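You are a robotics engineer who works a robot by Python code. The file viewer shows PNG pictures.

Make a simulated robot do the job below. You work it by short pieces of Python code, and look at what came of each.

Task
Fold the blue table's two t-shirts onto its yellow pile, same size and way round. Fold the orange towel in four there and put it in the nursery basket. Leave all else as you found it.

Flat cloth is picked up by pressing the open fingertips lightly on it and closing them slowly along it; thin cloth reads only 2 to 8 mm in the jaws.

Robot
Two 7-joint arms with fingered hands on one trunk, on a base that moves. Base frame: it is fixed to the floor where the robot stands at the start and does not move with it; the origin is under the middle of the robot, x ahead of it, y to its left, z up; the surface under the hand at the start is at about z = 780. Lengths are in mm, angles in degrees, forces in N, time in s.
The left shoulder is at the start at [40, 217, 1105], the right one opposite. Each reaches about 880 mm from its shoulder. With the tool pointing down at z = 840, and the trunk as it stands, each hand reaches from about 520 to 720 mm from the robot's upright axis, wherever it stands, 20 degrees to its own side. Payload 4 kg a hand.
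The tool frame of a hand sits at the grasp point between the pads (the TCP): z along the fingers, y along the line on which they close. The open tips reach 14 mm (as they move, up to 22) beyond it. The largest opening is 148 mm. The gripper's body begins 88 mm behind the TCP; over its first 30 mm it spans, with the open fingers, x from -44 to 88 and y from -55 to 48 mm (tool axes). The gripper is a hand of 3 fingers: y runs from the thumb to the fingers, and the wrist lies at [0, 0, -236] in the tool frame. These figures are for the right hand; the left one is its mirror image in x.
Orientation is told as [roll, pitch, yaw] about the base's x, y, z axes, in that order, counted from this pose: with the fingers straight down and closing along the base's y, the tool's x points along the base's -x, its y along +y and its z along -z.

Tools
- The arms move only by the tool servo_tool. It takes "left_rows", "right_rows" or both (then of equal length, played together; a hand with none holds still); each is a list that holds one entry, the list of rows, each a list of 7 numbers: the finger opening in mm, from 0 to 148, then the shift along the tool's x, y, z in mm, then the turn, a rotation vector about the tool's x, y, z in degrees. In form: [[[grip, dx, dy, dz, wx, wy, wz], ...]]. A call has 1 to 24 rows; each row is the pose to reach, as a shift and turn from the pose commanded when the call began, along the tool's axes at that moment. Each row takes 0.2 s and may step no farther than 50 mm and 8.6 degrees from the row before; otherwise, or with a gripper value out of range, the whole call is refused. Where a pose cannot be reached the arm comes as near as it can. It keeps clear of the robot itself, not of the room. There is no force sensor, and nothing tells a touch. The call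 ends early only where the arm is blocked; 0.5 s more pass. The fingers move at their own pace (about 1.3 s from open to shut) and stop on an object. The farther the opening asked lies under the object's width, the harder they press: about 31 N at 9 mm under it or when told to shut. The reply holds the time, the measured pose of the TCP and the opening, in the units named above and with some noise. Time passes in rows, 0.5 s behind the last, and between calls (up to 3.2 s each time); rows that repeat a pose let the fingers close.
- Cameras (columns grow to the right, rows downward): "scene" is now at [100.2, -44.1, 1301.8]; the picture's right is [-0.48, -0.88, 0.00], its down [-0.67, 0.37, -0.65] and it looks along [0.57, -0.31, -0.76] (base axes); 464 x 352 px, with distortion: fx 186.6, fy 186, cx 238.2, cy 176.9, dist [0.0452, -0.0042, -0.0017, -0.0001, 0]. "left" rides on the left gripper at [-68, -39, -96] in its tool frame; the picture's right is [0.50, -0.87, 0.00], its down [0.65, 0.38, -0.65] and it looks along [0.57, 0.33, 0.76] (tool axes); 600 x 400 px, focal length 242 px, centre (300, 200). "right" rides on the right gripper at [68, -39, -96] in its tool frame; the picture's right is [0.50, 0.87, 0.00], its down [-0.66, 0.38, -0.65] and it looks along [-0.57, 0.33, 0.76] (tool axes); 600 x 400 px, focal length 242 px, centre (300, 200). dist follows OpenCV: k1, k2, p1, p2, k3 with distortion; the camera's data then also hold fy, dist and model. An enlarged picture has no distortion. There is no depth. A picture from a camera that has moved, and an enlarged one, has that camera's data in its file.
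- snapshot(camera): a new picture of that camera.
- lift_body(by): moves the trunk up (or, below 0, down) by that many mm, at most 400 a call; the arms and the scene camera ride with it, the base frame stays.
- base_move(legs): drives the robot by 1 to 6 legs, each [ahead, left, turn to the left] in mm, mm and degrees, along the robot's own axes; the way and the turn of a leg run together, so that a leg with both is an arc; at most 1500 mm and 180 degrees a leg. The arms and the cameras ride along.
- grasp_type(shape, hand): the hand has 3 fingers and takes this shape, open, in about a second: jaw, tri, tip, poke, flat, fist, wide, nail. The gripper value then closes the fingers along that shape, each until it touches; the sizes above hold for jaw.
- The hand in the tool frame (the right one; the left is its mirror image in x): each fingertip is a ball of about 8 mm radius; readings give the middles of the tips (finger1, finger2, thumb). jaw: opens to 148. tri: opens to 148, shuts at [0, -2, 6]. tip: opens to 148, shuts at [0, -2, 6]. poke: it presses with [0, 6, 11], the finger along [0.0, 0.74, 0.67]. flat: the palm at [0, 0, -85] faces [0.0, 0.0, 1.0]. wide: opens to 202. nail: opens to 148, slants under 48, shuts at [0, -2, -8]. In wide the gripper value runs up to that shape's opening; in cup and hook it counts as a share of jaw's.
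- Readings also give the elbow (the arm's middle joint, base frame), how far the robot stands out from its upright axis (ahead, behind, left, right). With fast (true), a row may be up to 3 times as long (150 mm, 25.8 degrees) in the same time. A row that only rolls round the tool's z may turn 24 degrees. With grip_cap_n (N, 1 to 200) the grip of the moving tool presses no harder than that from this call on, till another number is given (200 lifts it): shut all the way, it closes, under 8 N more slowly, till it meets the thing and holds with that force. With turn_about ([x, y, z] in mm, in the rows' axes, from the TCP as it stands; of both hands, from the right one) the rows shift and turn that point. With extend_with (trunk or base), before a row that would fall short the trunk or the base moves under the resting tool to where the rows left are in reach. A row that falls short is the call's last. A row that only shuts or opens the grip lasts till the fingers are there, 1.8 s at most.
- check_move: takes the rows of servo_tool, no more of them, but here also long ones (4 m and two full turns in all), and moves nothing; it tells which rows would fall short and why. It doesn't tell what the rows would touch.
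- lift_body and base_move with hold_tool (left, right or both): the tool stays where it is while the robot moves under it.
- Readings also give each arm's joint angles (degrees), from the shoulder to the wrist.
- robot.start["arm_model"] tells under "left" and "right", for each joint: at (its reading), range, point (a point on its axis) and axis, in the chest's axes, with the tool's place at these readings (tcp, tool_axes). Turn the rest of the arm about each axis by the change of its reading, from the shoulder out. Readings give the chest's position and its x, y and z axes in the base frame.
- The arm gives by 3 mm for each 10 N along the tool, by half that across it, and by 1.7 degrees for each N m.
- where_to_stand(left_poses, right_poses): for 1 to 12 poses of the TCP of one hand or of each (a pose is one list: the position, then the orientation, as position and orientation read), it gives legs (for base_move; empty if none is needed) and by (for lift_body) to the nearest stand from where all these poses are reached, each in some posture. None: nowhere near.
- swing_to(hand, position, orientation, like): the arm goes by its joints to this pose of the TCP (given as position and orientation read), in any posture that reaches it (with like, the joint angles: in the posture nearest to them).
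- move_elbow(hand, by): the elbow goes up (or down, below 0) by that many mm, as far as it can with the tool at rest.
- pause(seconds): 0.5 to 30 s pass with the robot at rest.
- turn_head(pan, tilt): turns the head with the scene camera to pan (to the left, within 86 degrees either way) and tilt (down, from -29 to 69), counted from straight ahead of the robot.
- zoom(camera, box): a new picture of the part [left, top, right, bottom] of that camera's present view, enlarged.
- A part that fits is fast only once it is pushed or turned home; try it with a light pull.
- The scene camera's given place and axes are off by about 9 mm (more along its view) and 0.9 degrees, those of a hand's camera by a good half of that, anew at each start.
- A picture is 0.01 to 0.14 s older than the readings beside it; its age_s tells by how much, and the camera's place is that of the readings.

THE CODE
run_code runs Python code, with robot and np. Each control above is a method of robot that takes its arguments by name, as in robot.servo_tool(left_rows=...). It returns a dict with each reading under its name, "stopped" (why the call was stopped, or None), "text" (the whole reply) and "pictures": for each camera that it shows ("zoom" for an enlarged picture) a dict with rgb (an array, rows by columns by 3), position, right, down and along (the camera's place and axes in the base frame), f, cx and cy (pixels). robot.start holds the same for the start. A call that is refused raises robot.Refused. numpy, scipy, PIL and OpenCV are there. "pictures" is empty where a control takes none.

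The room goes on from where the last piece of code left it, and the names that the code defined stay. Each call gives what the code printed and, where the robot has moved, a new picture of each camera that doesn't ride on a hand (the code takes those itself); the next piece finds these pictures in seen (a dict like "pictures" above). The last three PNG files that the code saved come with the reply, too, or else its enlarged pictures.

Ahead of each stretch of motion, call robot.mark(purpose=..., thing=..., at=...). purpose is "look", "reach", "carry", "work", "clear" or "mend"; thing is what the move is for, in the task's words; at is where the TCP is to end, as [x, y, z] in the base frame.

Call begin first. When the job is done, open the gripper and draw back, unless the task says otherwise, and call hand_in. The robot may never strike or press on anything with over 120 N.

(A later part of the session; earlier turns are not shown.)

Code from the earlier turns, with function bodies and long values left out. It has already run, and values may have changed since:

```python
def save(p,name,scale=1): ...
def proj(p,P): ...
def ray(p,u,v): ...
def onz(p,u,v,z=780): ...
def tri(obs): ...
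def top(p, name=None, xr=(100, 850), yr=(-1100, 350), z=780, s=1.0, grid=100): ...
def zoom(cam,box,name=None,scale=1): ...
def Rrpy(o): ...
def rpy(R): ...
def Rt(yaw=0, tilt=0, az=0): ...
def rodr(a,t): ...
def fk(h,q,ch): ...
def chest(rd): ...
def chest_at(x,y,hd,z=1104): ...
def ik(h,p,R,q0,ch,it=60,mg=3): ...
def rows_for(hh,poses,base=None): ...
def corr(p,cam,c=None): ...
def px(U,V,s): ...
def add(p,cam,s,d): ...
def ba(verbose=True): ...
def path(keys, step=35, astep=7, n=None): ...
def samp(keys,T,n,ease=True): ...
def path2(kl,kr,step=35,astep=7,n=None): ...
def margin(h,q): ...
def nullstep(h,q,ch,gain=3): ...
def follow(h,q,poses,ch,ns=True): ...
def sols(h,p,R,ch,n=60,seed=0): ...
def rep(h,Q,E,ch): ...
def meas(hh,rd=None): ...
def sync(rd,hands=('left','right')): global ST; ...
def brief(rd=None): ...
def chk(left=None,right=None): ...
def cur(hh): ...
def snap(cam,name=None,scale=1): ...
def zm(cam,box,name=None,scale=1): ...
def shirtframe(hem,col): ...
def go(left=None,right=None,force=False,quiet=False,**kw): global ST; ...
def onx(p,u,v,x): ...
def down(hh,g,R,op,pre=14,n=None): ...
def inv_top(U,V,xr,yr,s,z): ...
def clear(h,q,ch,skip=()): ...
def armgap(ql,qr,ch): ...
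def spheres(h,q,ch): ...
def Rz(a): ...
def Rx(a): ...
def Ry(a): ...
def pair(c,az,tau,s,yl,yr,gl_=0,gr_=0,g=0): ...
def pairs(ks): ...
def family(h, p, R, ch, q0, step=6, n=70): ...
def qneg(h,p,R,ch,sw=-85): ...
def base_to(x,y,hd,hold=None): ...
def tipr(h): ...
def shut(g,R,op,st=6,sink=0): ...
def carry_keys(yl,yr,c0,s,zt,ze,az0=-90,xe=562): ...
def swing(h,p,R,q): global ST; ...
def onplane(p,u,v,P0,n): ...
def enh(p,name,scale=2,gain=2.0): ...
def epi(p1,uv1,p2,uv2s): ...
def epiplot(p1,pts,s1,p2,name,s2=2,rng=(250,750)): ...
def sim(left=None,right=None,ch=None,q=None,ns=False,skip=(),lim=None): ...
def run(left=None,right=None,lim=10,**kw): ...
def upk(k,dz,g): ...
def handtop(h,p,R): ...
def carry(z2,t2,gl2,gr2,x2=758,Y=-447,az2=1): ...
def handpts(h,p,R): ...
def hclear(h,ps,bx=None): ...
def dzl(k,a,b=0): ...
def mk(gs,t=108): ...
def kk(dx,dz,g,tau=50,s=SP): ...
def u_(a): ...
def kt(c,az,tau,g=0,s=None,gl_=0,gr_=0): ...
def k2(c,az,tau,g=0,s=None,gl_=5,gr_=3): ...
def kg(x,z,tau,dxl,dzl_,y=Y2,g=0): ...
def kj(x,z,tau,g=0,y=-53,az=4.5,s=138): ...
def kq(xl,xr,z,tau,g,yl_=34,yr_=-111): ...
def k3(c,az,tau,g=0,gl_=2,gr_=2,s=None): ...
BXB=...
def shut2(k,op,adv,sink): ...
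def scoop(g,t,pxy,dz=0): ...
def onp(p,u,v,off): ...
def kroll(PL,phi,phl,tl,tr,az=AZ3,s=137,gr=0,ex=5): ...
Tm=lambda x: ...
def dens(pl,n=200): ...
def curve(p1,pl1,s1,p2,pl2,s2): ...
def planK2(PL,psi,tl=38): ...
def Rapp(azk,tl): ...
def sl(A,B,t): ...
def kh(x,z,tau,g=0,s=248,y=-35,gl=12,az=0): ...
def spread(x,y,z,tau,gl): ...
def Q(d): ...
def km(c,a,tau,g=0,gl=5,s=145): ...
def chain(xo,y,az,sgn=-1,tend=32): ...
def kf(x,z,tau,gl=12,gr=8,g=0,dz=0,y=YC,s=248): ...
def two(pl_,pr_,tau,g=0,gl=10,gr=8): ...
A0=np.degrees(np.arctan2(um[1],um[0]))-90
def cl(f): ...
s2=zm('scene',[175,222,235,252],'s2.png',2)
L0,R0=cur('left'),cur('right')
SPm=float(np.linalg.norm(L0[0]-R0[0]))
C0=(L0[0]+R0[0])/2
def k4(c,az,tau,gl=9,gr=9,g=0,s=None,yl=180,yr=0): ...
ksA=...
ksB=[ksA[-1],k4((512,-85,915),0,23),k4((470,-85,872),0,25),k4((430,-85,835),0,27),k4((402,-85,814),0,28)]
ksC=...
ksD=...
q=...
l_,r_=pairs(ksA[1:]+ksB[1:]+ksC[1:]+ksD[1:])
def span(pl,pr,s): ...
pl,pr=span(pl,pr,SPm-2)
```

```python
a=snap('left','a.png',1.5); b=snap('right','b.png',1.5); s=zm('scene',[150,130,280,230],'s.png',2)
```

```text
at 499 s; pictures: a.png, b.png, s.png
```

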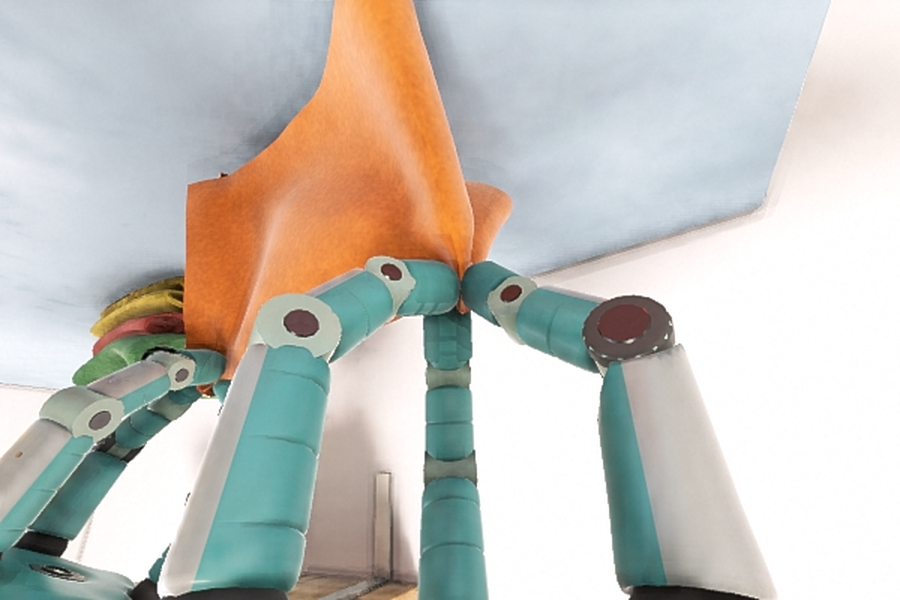

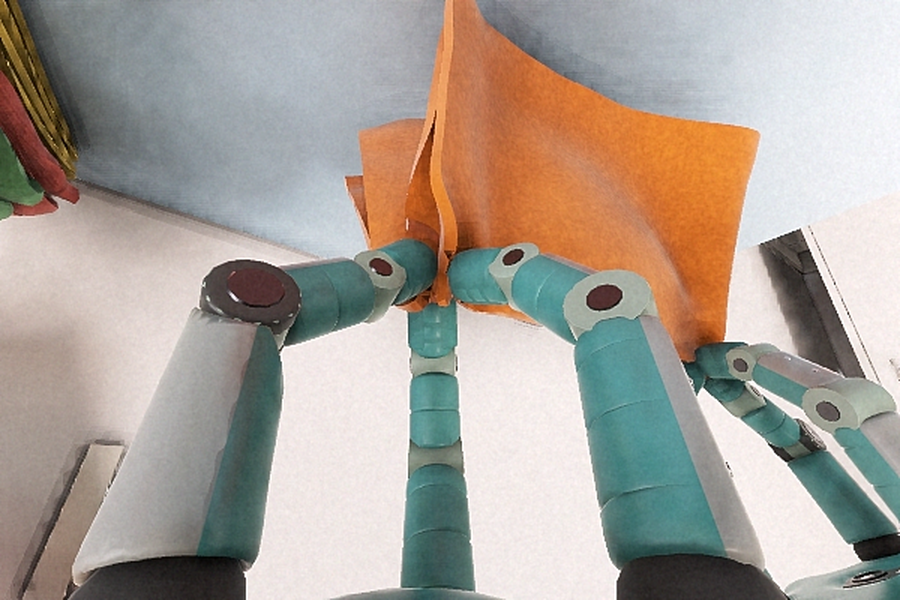

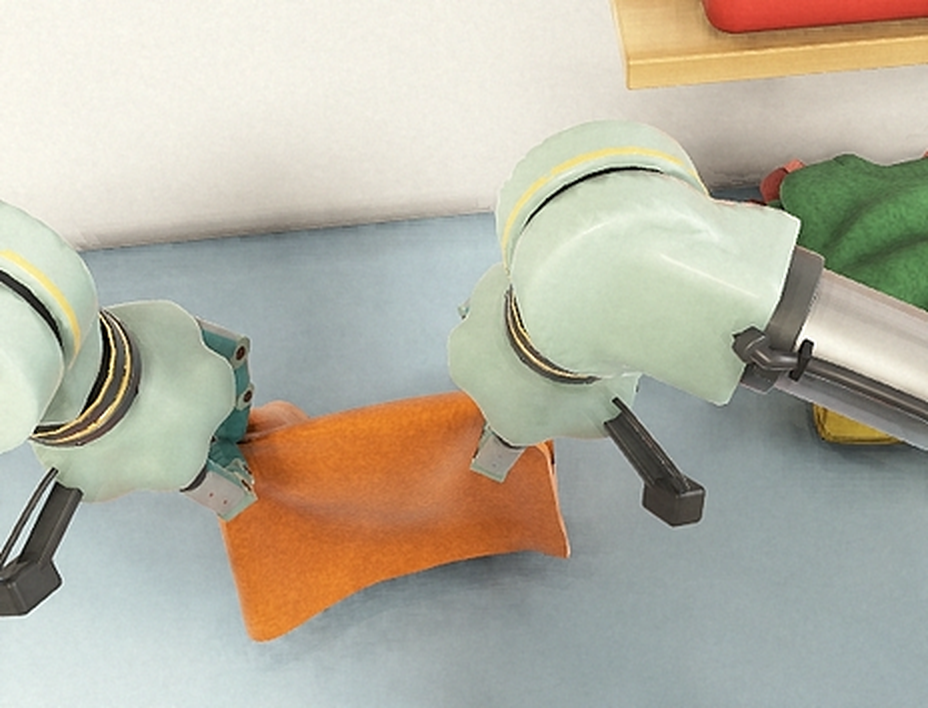

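```python
print('near-left',tri([(s,262/2,640/2),(b,758/1.5,130/1.5)]))
print('near-right',tri([(s,568/2,556/2),(a,188/1.5,185/1.5)]))
print('far-left',tri([(s,292/2,403/2),(a,505/1.5,195/1.5)]))
for z in (800,815,830): print(z,onz(b,361/1.5,131/1.5,z).round(),onz(b,346/1.5,177/1.5,z).round())
p,R,g=cur('right')
curve(s,[(262,640),(320,610),(380,582),(450,563),(520,551),(566,556)],2,b,[(758,130),(690,122),(620,103),(550,70),(490,30),(470,0)],1.5)
a2=zm('left',[100,0,400,200],'a2.png',1.6); b2=zm('right',[200,0,400,220],'b2.png',2)
```

```text
near-left (array([462.9,  -6.1, 816.7]), array([0.3, 0.3]))
near-right (array([ 494.5, -185.7,  808.3]), array([0.7, 0.7]))
far-left (array([644.3, -19.7, 793. ]), array([0.2, 0.2]))
800 [ 599. -189.  800.] [ 645. -186.  800.]
815 [ 586. -191.  815.] [ 628. -188.  815.]
830 [ 572. -194.  830.] [ 611. -191.  830.]
[464.6  -5.5 813.9] [0. 0.]  tool [ 98. 142. 118.]
[471.3 -40.7 827.2] [0. 0.]  tool [ 87. 108. 103.]
[475.9 -76.8 841.4] [0. 0.]  tool [77. 74. 86.]
[ 443.1 -120.6  912. ] [0. 0.]  tool [81. 43.  2.]
[ 508.8 -157.6  795. ] [0. 0.]  tool [ 64. -14. 128.]
[ 482.  -181.3  839.1] [4.7 4.7]  tool [ 72. -29.  74.]
at 503 s; pictures: a2.png, b2.png
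```

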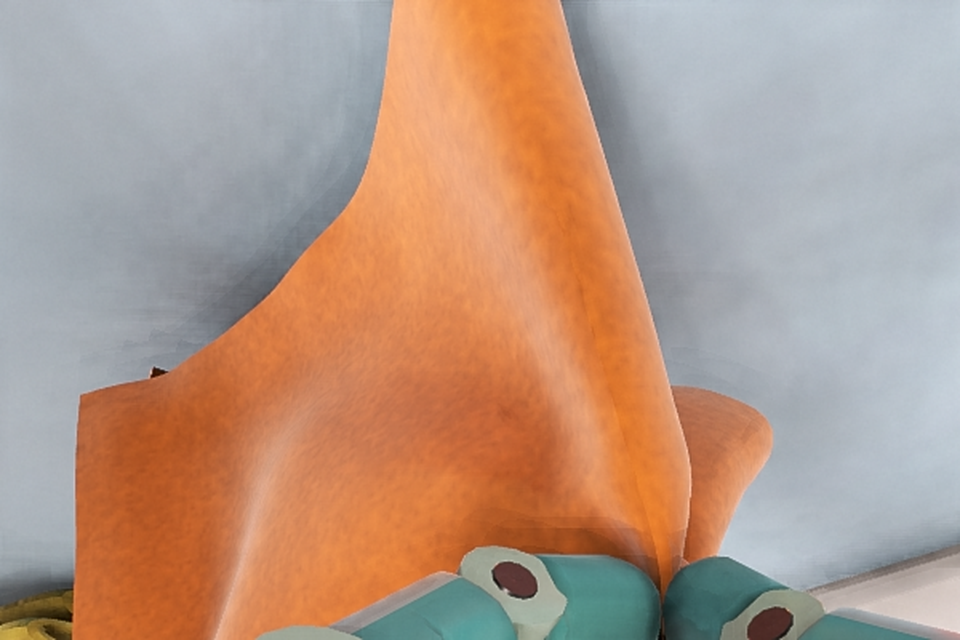

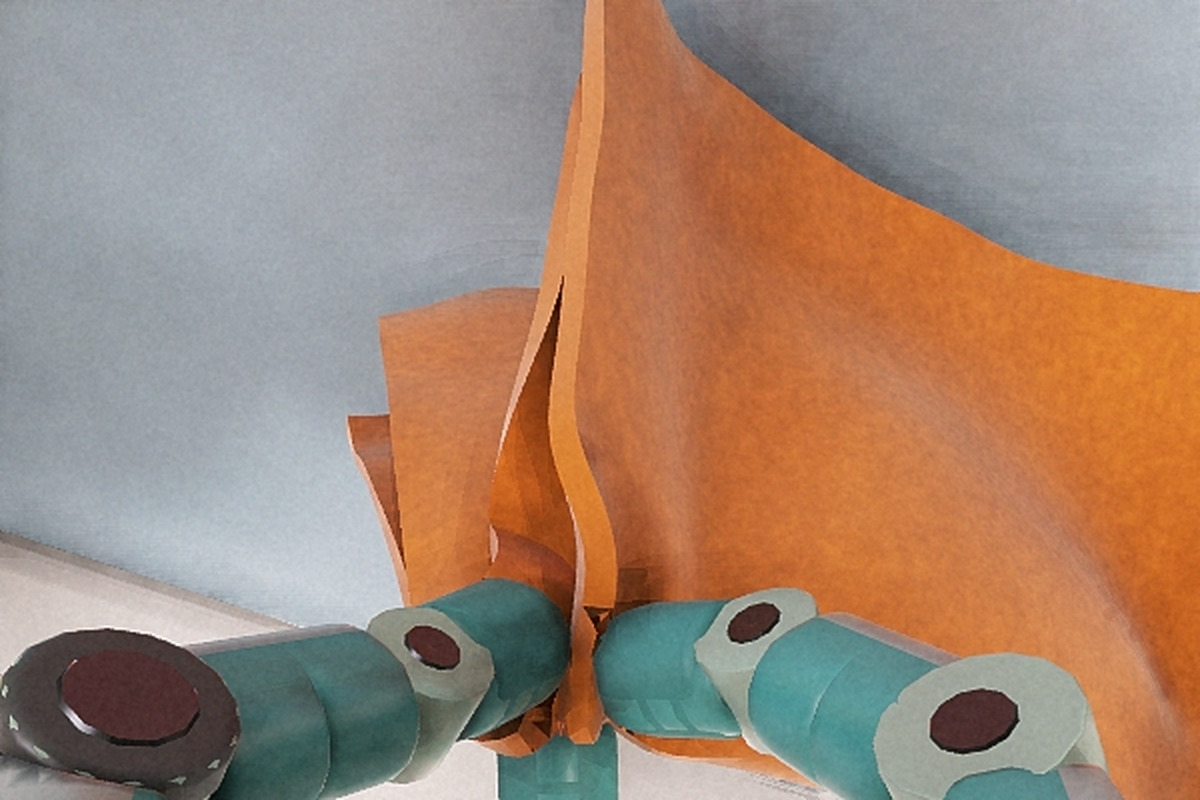

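```python
ks=[(cur('left'),cur('right')),k4((555,-85,938),0,40,17,13),k4((585,-85,932),0,56,24,17)]
pl,pr=span(*path2(*pairs(ks),step=20,astep=6),SPm-2)
print(len(pl),hclear('right',pr))
robot.mark(purpose='work',thing='orange towel',at=pr[-1][0].round().tolist())
run(pl,pr,lim=10)
a=snap('left','a.png',1.5); b=snap('right','b.png',1.5); s=zm('scene',[150,130,280,230],'s.png',2)
```

```text
7 {}
  left err 0 minmargin [ 98.  71.  74.  28. 100.  78. 162.] elbow z 1124..1169 y 295..320 maxdq 11 clear (103, 'table', 7) row 6 / 7
  right err 0 minmargin [106.  34.  77.  47. 100.  66. 160.] elbow z 1068..1108 y -454..-435 maxdq 9 clear (74, 'shelf', 4) row 0 / 7
  gap (73, 5, 5) row 0
left [583.7  -6.  934.3] d [-1.3  0.2  2.3] ang 0.4 grip 14.9 q [32, 51, -65, 109, 8, -44, 3] elb [259.0, 320.0, 1127.0] tips [[-7.8, 2.5, 0.5], [2.5, 6.6, 1.4], [-0.1, -10.9, 2.6]]
right [ 584.7 -163.8  933.1] d [-0.3 -0.   1.1] ang 0.3 grip 16.6 q [40, 16, -70, 93, 17, -58, -12] elb [227.0, -458.0, 1068.0] tips [[5.1, 7.3, 2.0], [-12.1, 1.9, 3.1], [-0.8, -10.6, 3.4]]
t 506.0 base [-2.3, -128.4, -9.6] chest z 1333.3 stopped None
tips 14.8 17.9
at 508 s; pictures: scene, a.png, b.png, s.png
```

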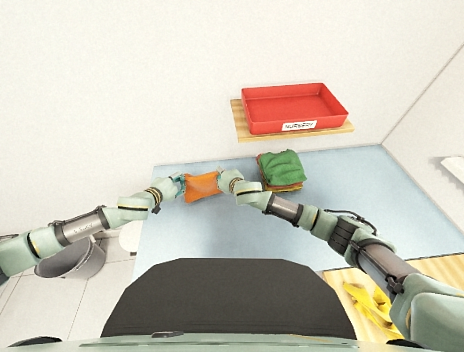

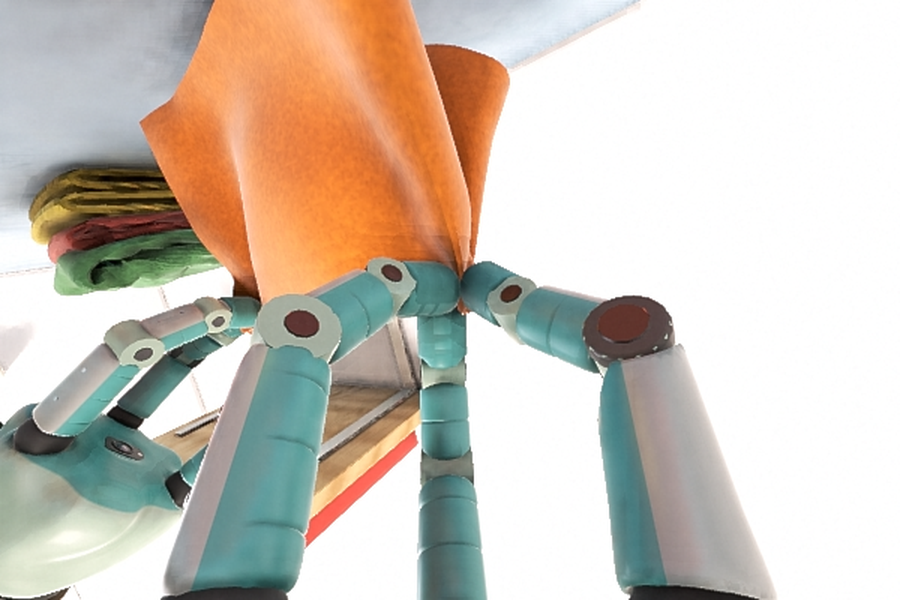

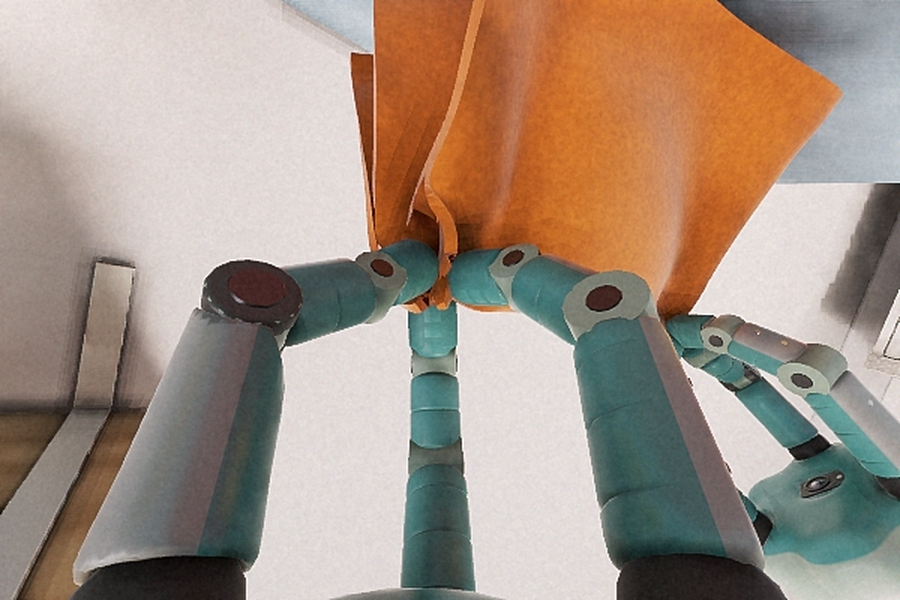

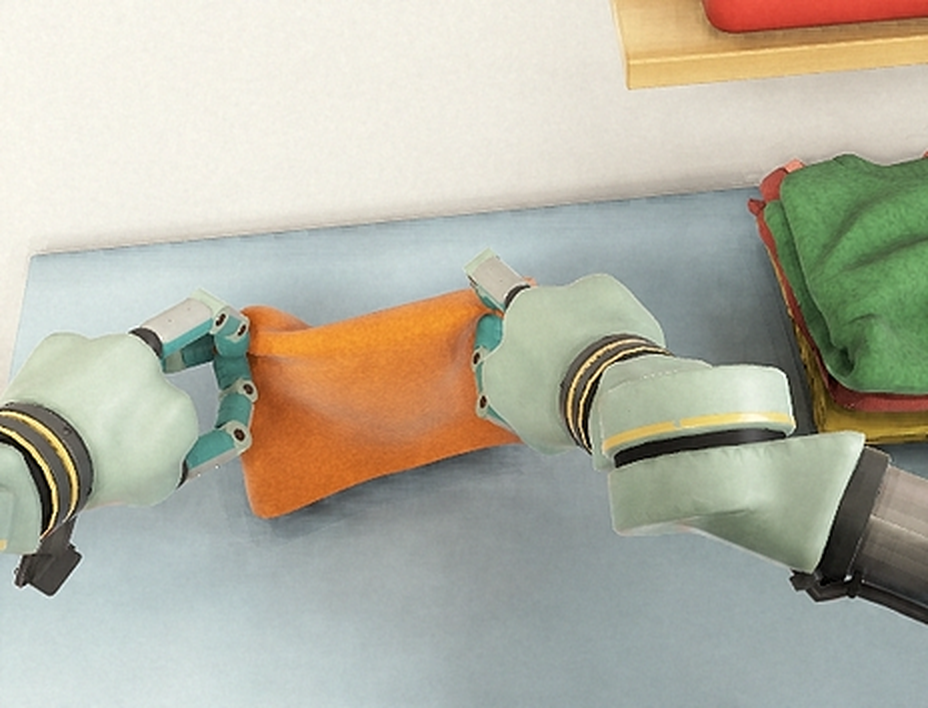

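```python
print('near-left',tri([(s,263/2,518/2),(b,841/1.5,93/1.5)]))
def onsph(p,u,v,c,r):
    o=np.array(p['position']); d=ray(p,u,v); m=o-c; bb=m@d; disc=bb*bb-(m@m-r*r)
    return (o+d*(-bb+np.sqrt(max(disc,0)))).round()
PLh,PRh=cur('left')[0],cur('right')[0]
print('near-right',onsph(a,139/1.5,122/1.5,PRh,135),[onz(a,139/1.5,122/1.5,z).round() for z in (795,805)])
print('far-left',onsph(a,507/1.5,68/1.5,PLh,135),onsph(s,252/2,308/2,PLh,135))
print('far-right outer',onsph(b,351/1.5,55/1.5,PRh,133))
print('near edge',[onz(s,u/2,v/2,797).round() for u,v in ((263,518),(350,486),(430,463),(515,443))])
```

```text
near-left (array([553.5,  -2.9, 801.9]), array([0.9, 0.9]))
near-right [ 579. -204.  803.] [array([ 586., -225.,  795.]), array([ 578., -200.,  805.])]
far-left [679. -11. 835.] [687.  -4. 844.]
far-right outer [ 679. -191.  842.]
near edge [array([556.,  -2., 797.]), array([570., -56., 797.]), array([ 580., -108.,  797.]), array([ 587., -163.,  797.])]
at 508 s; pictures: none, as the robot has not moved
```

```python
ks=[(cur('left'),cur('right')),k4((578,-85,912),0,58,24,17),k4((545,-85,898),0,54,24,17),k4((490,-85,876),0,44,23,15),k4((437,-85,853),0,33,22,13)]
pl,pr=span(*path2(*pairs(ks),step=20,astep=6),SPm-2)
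print(len(pl),hclear('right',pr),hclear('left',pl))
robot.mark(purpose='work',thing='orange towel',at=pr[-1][0].round().tolist())
run(pl,pr,lim=10)
a=snap('left','a.png',1.5); b=snap('right','b.png',1.5); s=zm('scene',[150,155,280,255],'s.png',2)
```

```text
10 {} {}
  left err 0 minmargin [ 90.  72.  76.  25. 139. 105. 164.] elbow z 1106..1115 y 315..335 maxdq 4 clear (71, 'table', 7) row 6 / 10
  right err 0 minmargin [ 96.  39.  76.  38. 128.  79. 161.] elbow z 1031..1062 y -462..-452 maxdq 5 clear (79, 'table', 7) row 3 / 10
  gap (87, 5, 5) row 8
left [436.3  -6.3 854.7] d [-0.7 -0.1  1.7] ang 0.2 grip 14.9 q [23, 53, -69, 120, 25, -59, 7] elb [224.0, 335.0, 1117.0] tips [[-7.8, 2.5, 0.5], [0.8, 5.7, 0.2], [-0.1, -10.9, 2.6]]
right [ 436.4 -164.3  853.6] d [-0.6 -0.5  0.6] ang 0.3 grip 16.4 q [30, 18, -70, 106, 36, -85, -4] elb [170.0, -461.0, 1030.0] tips [[6.1, 6.5, 2.1], [-12.1, 1.9, 3.1], [-0.8, -10.6, 3.4]]
t 511.7 base [-2.3, -128.4, -9.6] chest z 1333.5 stopped None
tips 13.9 18.0
at 514 s; pictures: scene, a.png, b.png, s.png
```

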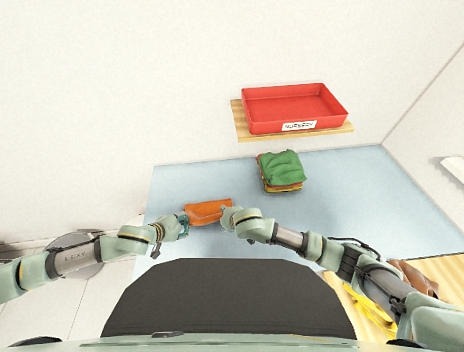

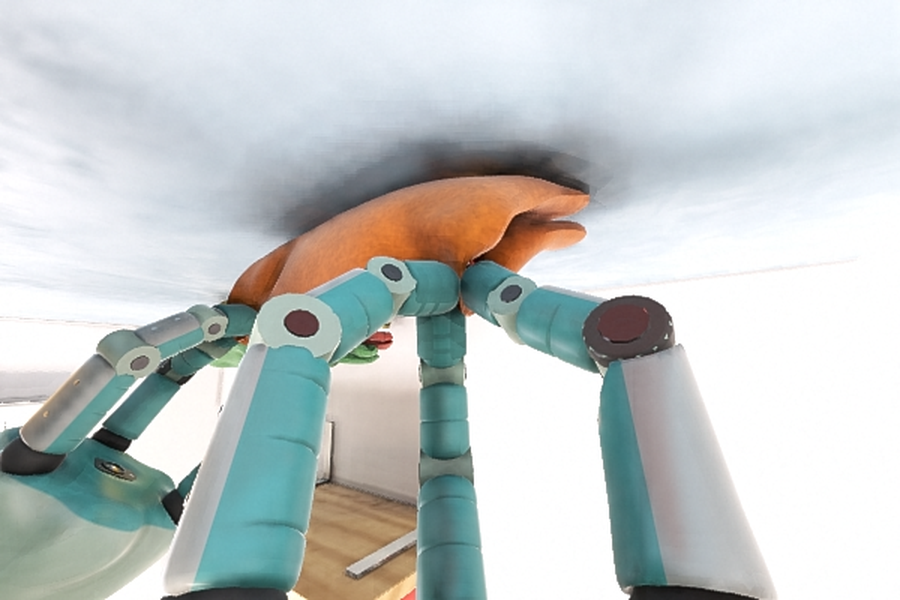

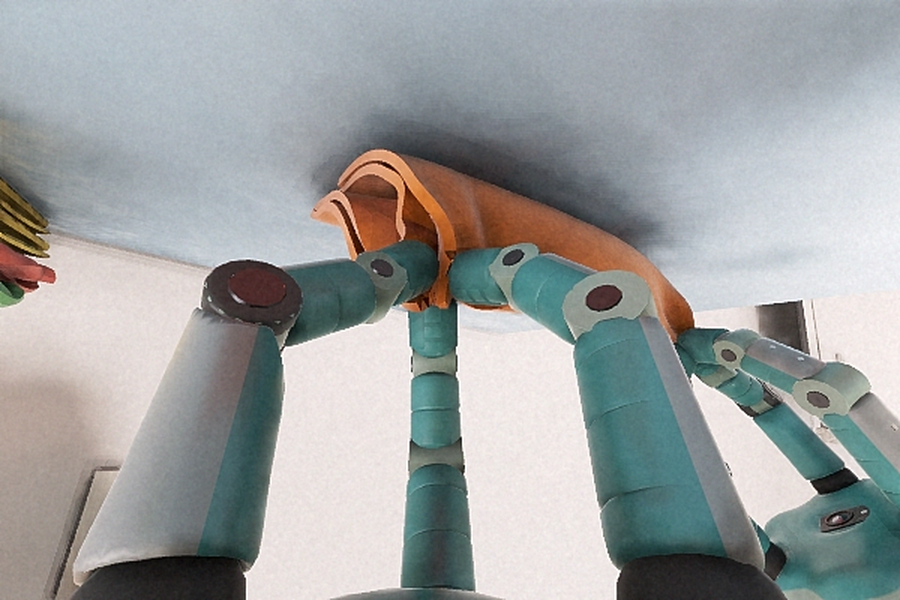

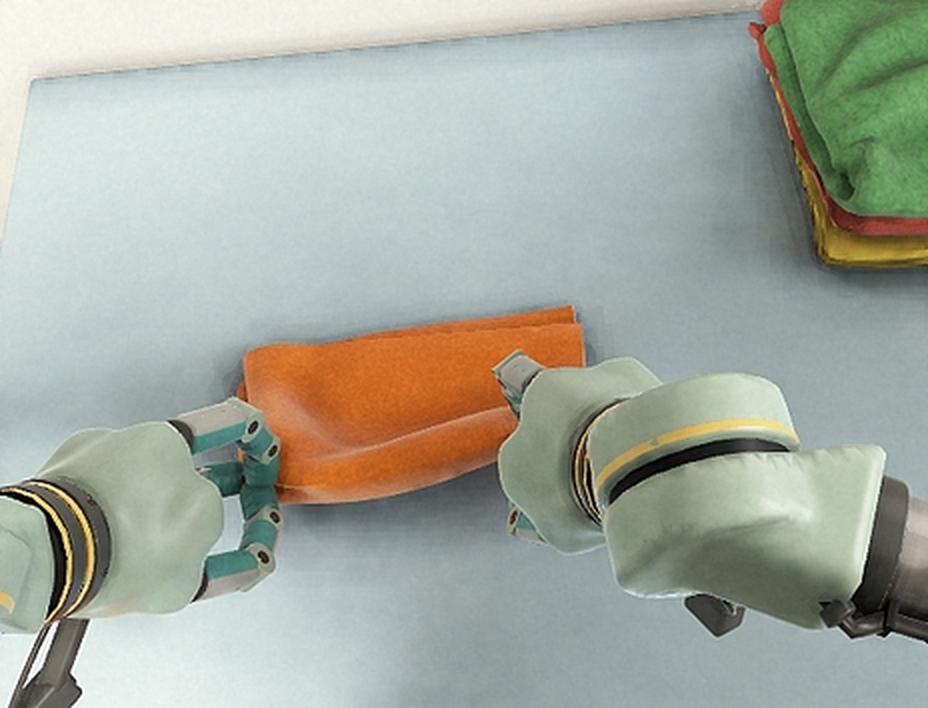

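```python
print('top-left',tri([(s,250/2,352/2),(a,584/1.5,233/1.5)]))
print('bottom-left',[onz(a,588/1.5,198/1.5,z).round() for z in (784,790)],[onz(s,238/2,392/2,z).round() for z in (786,792)])
print('right',tri([(s,572/2,306/2),(b,311/1.5,216/1.5)]),[onz(s,u/2,v/2,800).round() for u,v in ((580,325),(572,306),(400,332))])
az_=zm('left',[230,140,380,240],'az.png',1.5); bz=zm('right',[190,80,340,220],'bz.png',2)
```

```text
top-left (array([550.2,   7.2, 796.9]), array([1.2, 1.2]))
bottom-left [array([534.,  16., 784.]), array([521.,  20., 790.])] [array([529.,  15., 786.]), array([525.,  14., 792.])]
right (array([ 553.5, -195.5,  793.1]), array([0.2, 0.2])) [array([ 535., -198.,  800.]), array([ 549., -195.,  800.]), array([547., -87., 800.])]
at 518 s; pictures: az.png, bz.png
```

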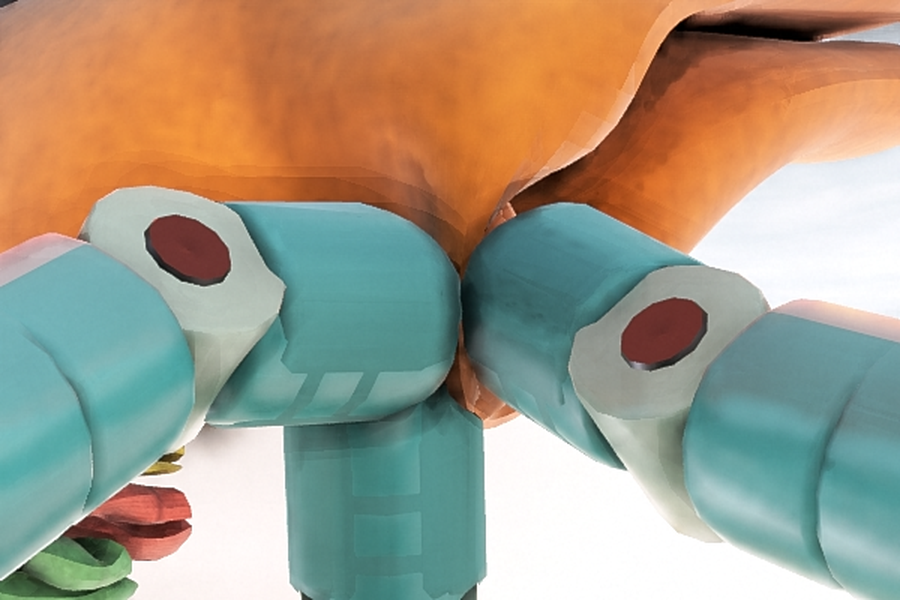

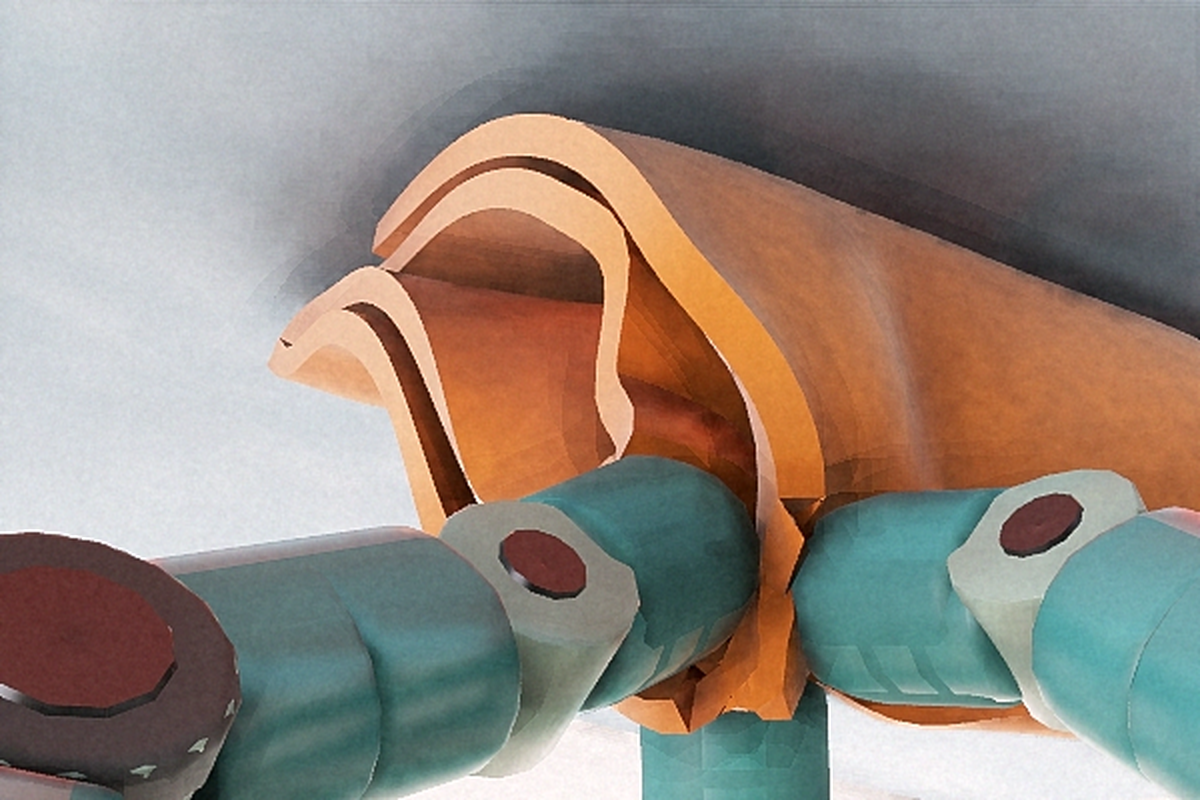

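```python
ks=[(cur('left'),cur('right')),k4((433,-85,832),0,34,17,12),k4((428,-85,813),0,34,12,10)]
pl,pr=span(*path2(*pairs(ks),step=13,astep=6),SPm-2)
print(len(pl),hclear('right',pr),hclear('left',pl))
robot.mark(purpose='work',thing='orange towel',at=pr[-1][0].round().tolist())
run(pl,pr,lim=10)
a=snap('left','a.png',1.5); b=snap('right','b.png',1.5); s=zm('scene',[150,155,280,255],'s.png',2)
```

```text
4 {'table': (17, 3, 4)} {'table': (18, 3, 10)}
  left err 0 minmargin [ 86.  68.  78.  25. 139.  90. 159.] elbow z 1074..1106 y 300..329 maxdq 5 clear (40, 'table', 7) row 3 / 4
  right err 0 minmargin [ 93.  39.  74.  39. 130.  81. 168.] elbow z 1019..1029 y -457..-445 maxdq 3 clear (42, 'table', 7) row 3 / 4
  gap (75, 5, 5) row 3
left [426.7  -6.5 814.5] d [-1.3 -0.3  1.5] ang 0.3 grip 14.9 q [20, 45, -70, 116, 21, -74, 15] elb [215.0, 301.0, 1077.0] tips [[-7.8, 2.5, 0.5], [1.1, 6.3, 1.1], [0.0, -10.9, 4.2]]
right [ 427.3 -163.7  813.8] d [-0.7  0.1  0.8] ang 0.5 grip 16.4 q [26, 16, -72, 101, 26, -81, -3] elb [153.0, -447.0, 1016.0] tips [[5.6, 6.9, 2.8], [-12.3, 3.0, 3.0], [-0.8, -10.6, 3.4]]
t 519.7 base [-2.3, -128.4, -9.6] chest z 1333.5 stopped None
tips 14.4 18.3
at 522 s; pictures: scene, a.png, b.png, s.png
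```

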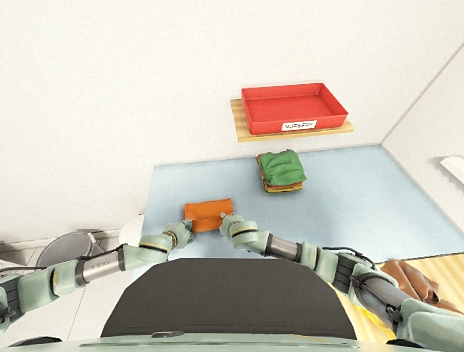

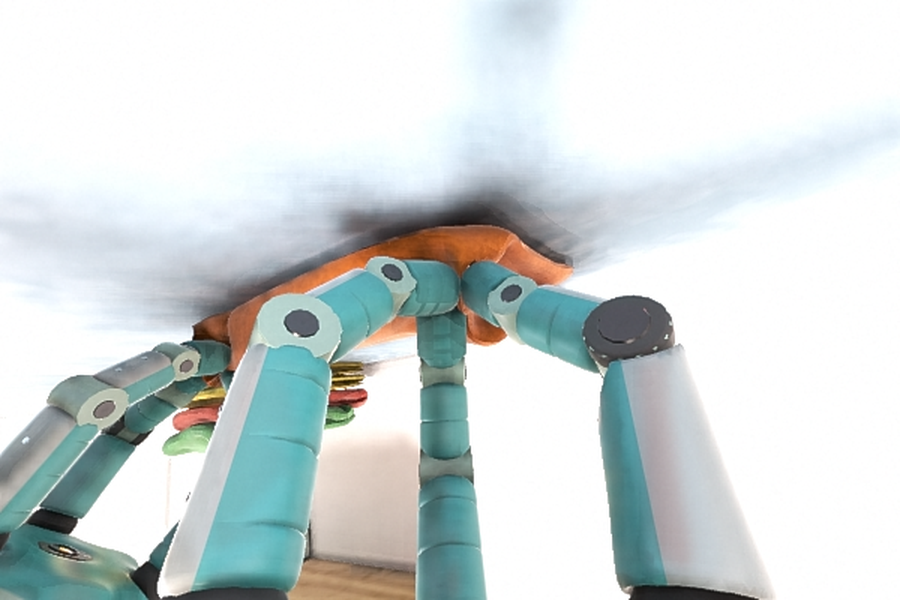

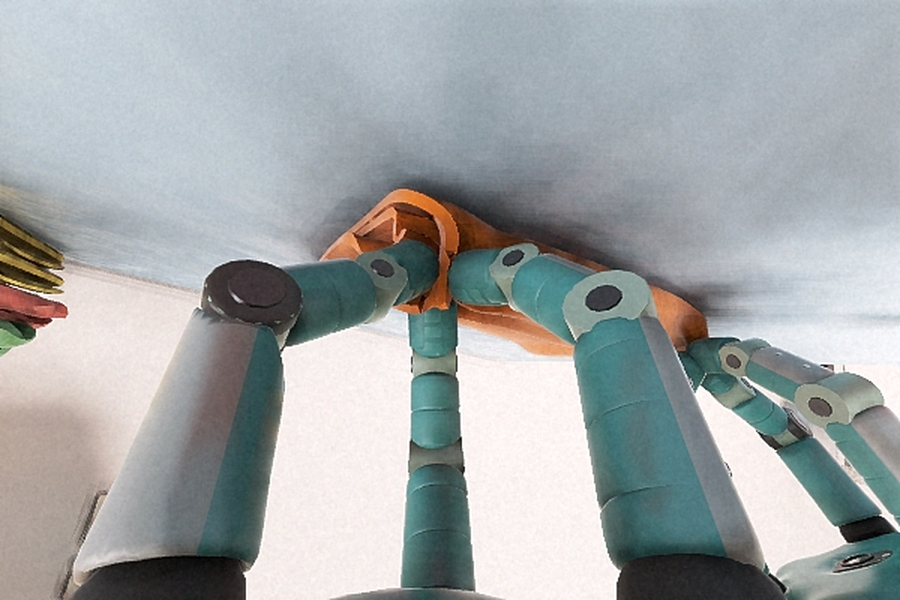

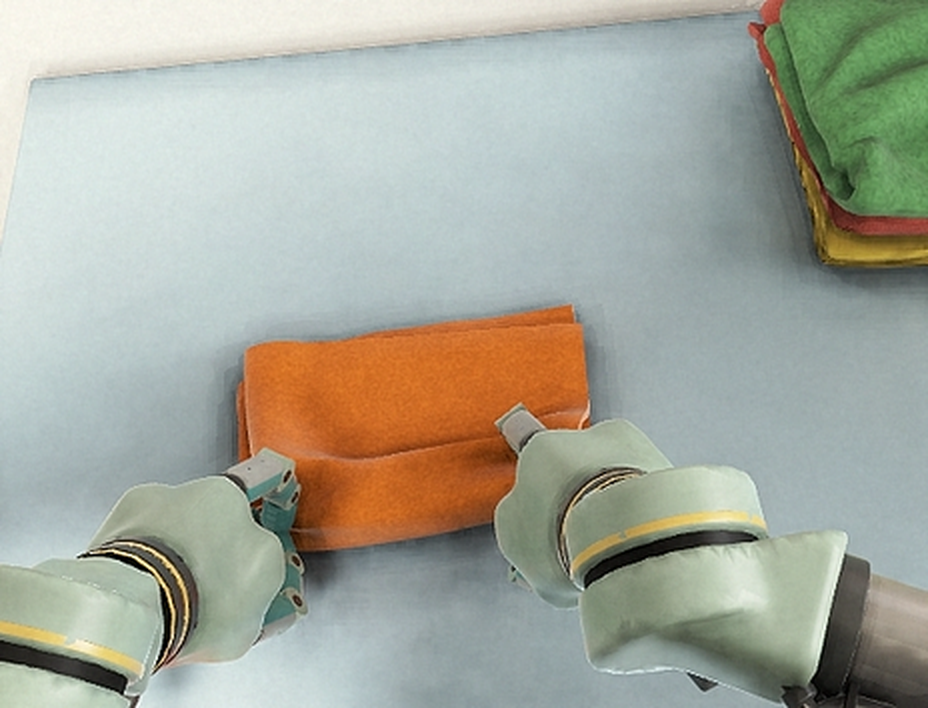

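```python
ksC=[(cur('left'),cur('right')),k4((446,-85,865),0,34,13,10),k4((462,-88,950),0,32,13,10),k4((456,-100,1100),0,31,14,10),k4((458,-150,1230),0,38,16,10),k4((484,-240,1306),0,47,19,10),k4((595,-358,1338),-2,56,23,11),k4((688,-428,1320),-5,60,25,13)]
ksD=[ksC[-1],k4((726,-432,1284),-8,63,25,15),k4((738,-433,1258),-8,64,25,16),k4((726,-433,1245),-7,61,25,16),k4((692,-433,1228),-5,53,24,15),k4((655,-433,1206),-3,40,23,13),k4((630,-433,1190),-2,29,22,11)]
plC,prC=span(*path2(*pairs(ksC),step=38,astep=6),SPm-2); print(len(plC))
q=Q(sim(plC,prC,skip=('table',))); print(hclear('left',plC,BXB),hclear('right',plC,BXB),hclear('right',prC))
plD,prD=span(*path2(*pairs(ksD),step=18,astep=6),SPm-2); print(len(plD))
print(sim(plD,prD,q=q,skip=('basket','shelf'))); print(hclear('left',plD,BXB),hclear('right',prD,BXB))
l_,r_=pairs(ksC[1:]+ksD[1:]); print(chk(l_,r_))
# towel corners against shelf and basket
lo,hi=np.array([575,-635,1100]),np.array([830,-231,1172])
dm=[]
for x,y in zip(plC,prC):
    for P in (y[0]+[95,-30,-92],y[0]+[-5,-35,-135],x[0]+[95,0,-92],x[0]+[-30,0,-135]):
        dm.append(np.linalg.norm(np.maximum(0,np.maximum(lo-P,P-hi))))
print('towel clearance',np.round(np.array(dm).reshape(-1,4).min(1)))
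```

```text
25
  left err 17 minmargin [ 70.  25.  73.   4.  57.  43. 118.] elbow z 1083..1403 y 8..315 maxdq 11 clear (91, 'basket', 7) row 24 / 25
  right err 0 minmargin [ 94.  30.  76.  12.  46.  15. 107.] elbow z 1022..1274 y -553..-431 maxdq 14 clear (98, 'basket', 7) row 24 / 25
  gap (75, 5, 5) row 0
{} {} {'table': (35, 0, 4)}
14
  left err 0 minmargin [ 85.  20.  81.  58.  84.  68. 146.] elbow z 1277..1317 y -23..7 maxdq 6 clear (44, 'wall', 6) row 4 / 14
  right err 0 minmargin [105.  32. 137.  63.  86.  15.  93.] elbow z 1181..1213 y -464..-456 maxdq 9 clear (67, 'wall', 6) row 4 / 14
  gap (85, 5, 5) row 12
{'left': array([ 80.,  -3., -61.,  66.,  80., -96.,   1.]), 'right': array([  65.,    9.,   10.,   72.,   78., -149.,  -43.])}
{'front': (16, 8, 20), 'leftw': (15, 8, 20), 'wall': (44, 4, 16)} {'front': (14, 13, 3), 'rightw': (20, 6, 20)}
left hand would fall short: row 4 (row 4: joint 4 at its end (1 is at the shoulder); short by 140.0 mm and 8.0 degrees; another posture of the arm reaches the last pose; with extend_with the robot looks for a place from which the rows are in reach)
towel clearance [366. 332. 297. 263. 228. 194. 159. 125.  92.  58.  29.  23.  22.  17.
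  23.  39.  49.  59.  48.  33.  31.  30.  25.  18.  13.]
at 525 s; pictures: scene
```

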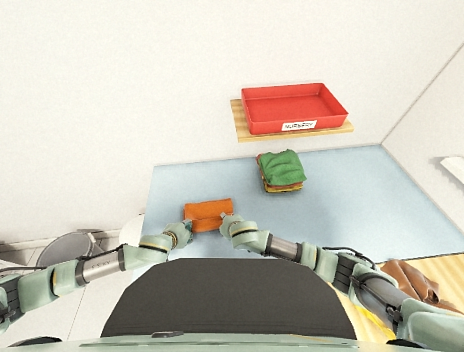

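```python
ksC=[(cur('left'),cur('right')),k4((448,-85,865),0,32,12,10),k4((470,-86,950),0,28,11,10),k4((476,-90,1100),0,23,10,10),k4((484,-120,1228),0,25,10,10),k4((512,-232,1308),0,41,13,10),k4((602,-358,1340),-2,55,21,10),k4((688,-428,1322),-5,60,25,12)]
plC,prC=span(*path2(*pairs(ksC),step=39,astep=6.5,n=24),SPm-2); print(len(plC))
q=Q(sim(plC,prC,skip=('table',))); print(q); print(hclear('left',plC,BXB),hclear('right',plC,BXB),hclear('right',prC))
print(chk(plC,prC))
ksD=[ksC[-1],k4((726,-432,1284),-8,63,25,13),k4((738,-433,1258),-8,64,25,14),k4((726,-433,1245),-7,61,25,13),k4((692,-433,1228),-5,53,24,11),k4((655,-433,1206),-3,40,23,8),k4((630,-433,1190),-2,29,22,5)]
plD,prD=span(*path2(*pairs(ksD),step=18,astep=6),SPm-2); print(len(plD))
print(sim(plD,prD,q=q,skip=('basket','shelf'))); print(hclear('left',plD,BXB),hclear('right',prD,BXB))
l_,r_=pairs(ksC[1:]+ksD[1:]); print(chk(l_,r_))
dm=[]
for x,y in zip(plC,prC):
    for P in (y[0]+[85,-30,-100],y[0]+[-5,-35,-135],x[0]+[85,0,-100],x[0]+[-30,0,-135]):
        dm.append(np.linalg.norm(np.maximum(0,np.maximum(lo-P,P-hi))))
print('towel clearance',np.round(np.array(dm).reshape(-1,4).min(1)))
print(max(np.linalg.norm(plC[i+1][0]-plC[i][0]) for i in range(23)))
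```

```text
24
  left err 0 minmargin [ 72.  22.  78.  10.  42.  34. 121.] elbow z 1083..1390 y -5..308 maxdq 12 clear (93, 'basket', 7) row 23 / 24
  right err 0 minmargin [ 89.  33.  76.  25.  43.  21. 111.] elbow z 1023..1302 y -545..-428 maxdq 13 clear (82, 'shelf', 5) row 7 / 24
  gap (73, 5, 5) row 4
{'left': array([ 82.,  -1., -55.,  73.,  54., -82., -15.]), 'right': array([  65.,   13.,    3.,   83.,   65., -111.,  -61.])}
{} {} {'table': (36, 0, 4)}
every row is in reach
14
  left err 0 minmargin [ 88.  17.  89.  58.  89.  61. 142.] elbow z 1257..1297 y -36..-5 maxdq 6 clear (44, 'wall', 6) row 4 / 14
  right err 0 minmargin [105.  35. 144.  62.  86.  18.  98.] elbow z 1177..1212 y -481..-472 maxdq 9 clear (68, 'wall', 6) row 4 / 14
  gap (79, 5, 5) row 13
{'left': array([  76.,   -6.,  -52.,   66.,   75., -103.,   -1.]), 'right': array([  64.,   12.,    1.,   76.,   78., -146.,  -39.])}
{'front': (16, 8, 20), 'leftw': (15, 8, 20), 'wall': (44, 4, 15)} {'front': (14, 13, 3), 'rightw': (23, 6, 20)}
every row is in reach
towel clearance [374. 339. 303. 267. 232. 196. 160. 124.  89.  52.  19.   8.   2.   2.
  22.  36.  47.  41.  31.  33.  32.  28.  21.  15.]
40.24790324395747
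at 529 s; pictures: scene
```

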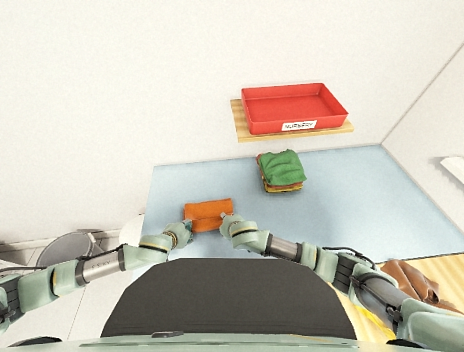

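```python
ksC=[(cur('left'),cur('right')),k4((448,-84,865),0,32,12,10),k4((467,-80,950),0,28,11,10),k4((470,-76,1100),0,22,10,10),k4((479,-104,1235),0,23,9,10),k4((510,-228,1312),0,40,13,10),k4((602,-358,1341),-2,55,21,10),k4((686,-428,1324),-5,60,25,12)]
plC,prC=span(*path2(*pairs(ksC),step=39,astep=6.5,n=24),SPm-2)
dm=[]
for x,y in zip(plC,prC):
    for P in (y[0]+[85,-30,-100],y[0]+[-5,-35,-135],x[0]+[85,0,-100],x[0]+[-30,0,-135]):
        dm.append(np.linalg.norm(np.maximum(0,np.maximum(lo-P,P-hi))))
print('towel clearance',np.round(np.array(dm).reshape(-1,4).min(1)))
robot.mark(purpose='carry',thing='orange towel',at=prC[-1][0].round().tolist())
run(plC,prC,lim=20)
a=snap('left','a.png',1.6); b=snap('right','b.png',1.6); s=zm('scene',[210,40,380,170],'s.png',2.2)
```

```text
towel clearance [374. 338. 302. 265. 229. 193. 158. 123.  89.  55.  34.  22.   7.   8.
  26.  39.  49.  44.  33.  33.  33.  30.  22.  17.]
  left err 0 minmargin [ 71.  22.  78.   9.  37.  34. 121.] elbow z 1083..1396 y -5..313 maxdq 12 clear (60, 'table', 7) row 0 / 24
  right err 0 minmargin [ 87.  31.  76.  26.  40.  16. 110.] elbow z 1024..1311 y -540..-417 maxdq 16 clear (62, 'table', 7) row 0 / 24
  gap (72, 5, 5) row 8
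left [ 690.8 -351.  1326.4] d [-2.1 -1.5  2.4] ang 0.2 grip 14.9 q [84, 2, -58, 76, 56, -84, -10] elb [431.0, 4.0, 1311.0] tips [[-7.8, 2.5, 0.5], [0.6, 7.3, 0.1], [0.1, -10.5, 3.2]]
right [ 678.8 -507.4 1323.6] d [-0.3 -0.9 -0.4] ang 0.2 grip 16.2 q [65, 20, -6, 86, 70, -107, -54] elb [303.0, -518.0, 1218.0] tips [[5.6, 6.9, 2.8], [-11.8, 3.3, 4.6], [-0.8, -10.6, 3.4]]
t 536.2 base [-2.3, -128.4, -9.6] chest z 1333.9 stopped None
tips 14.4 18.1
at 538 s; pictures: scene, a.png, b.png, s.png
```

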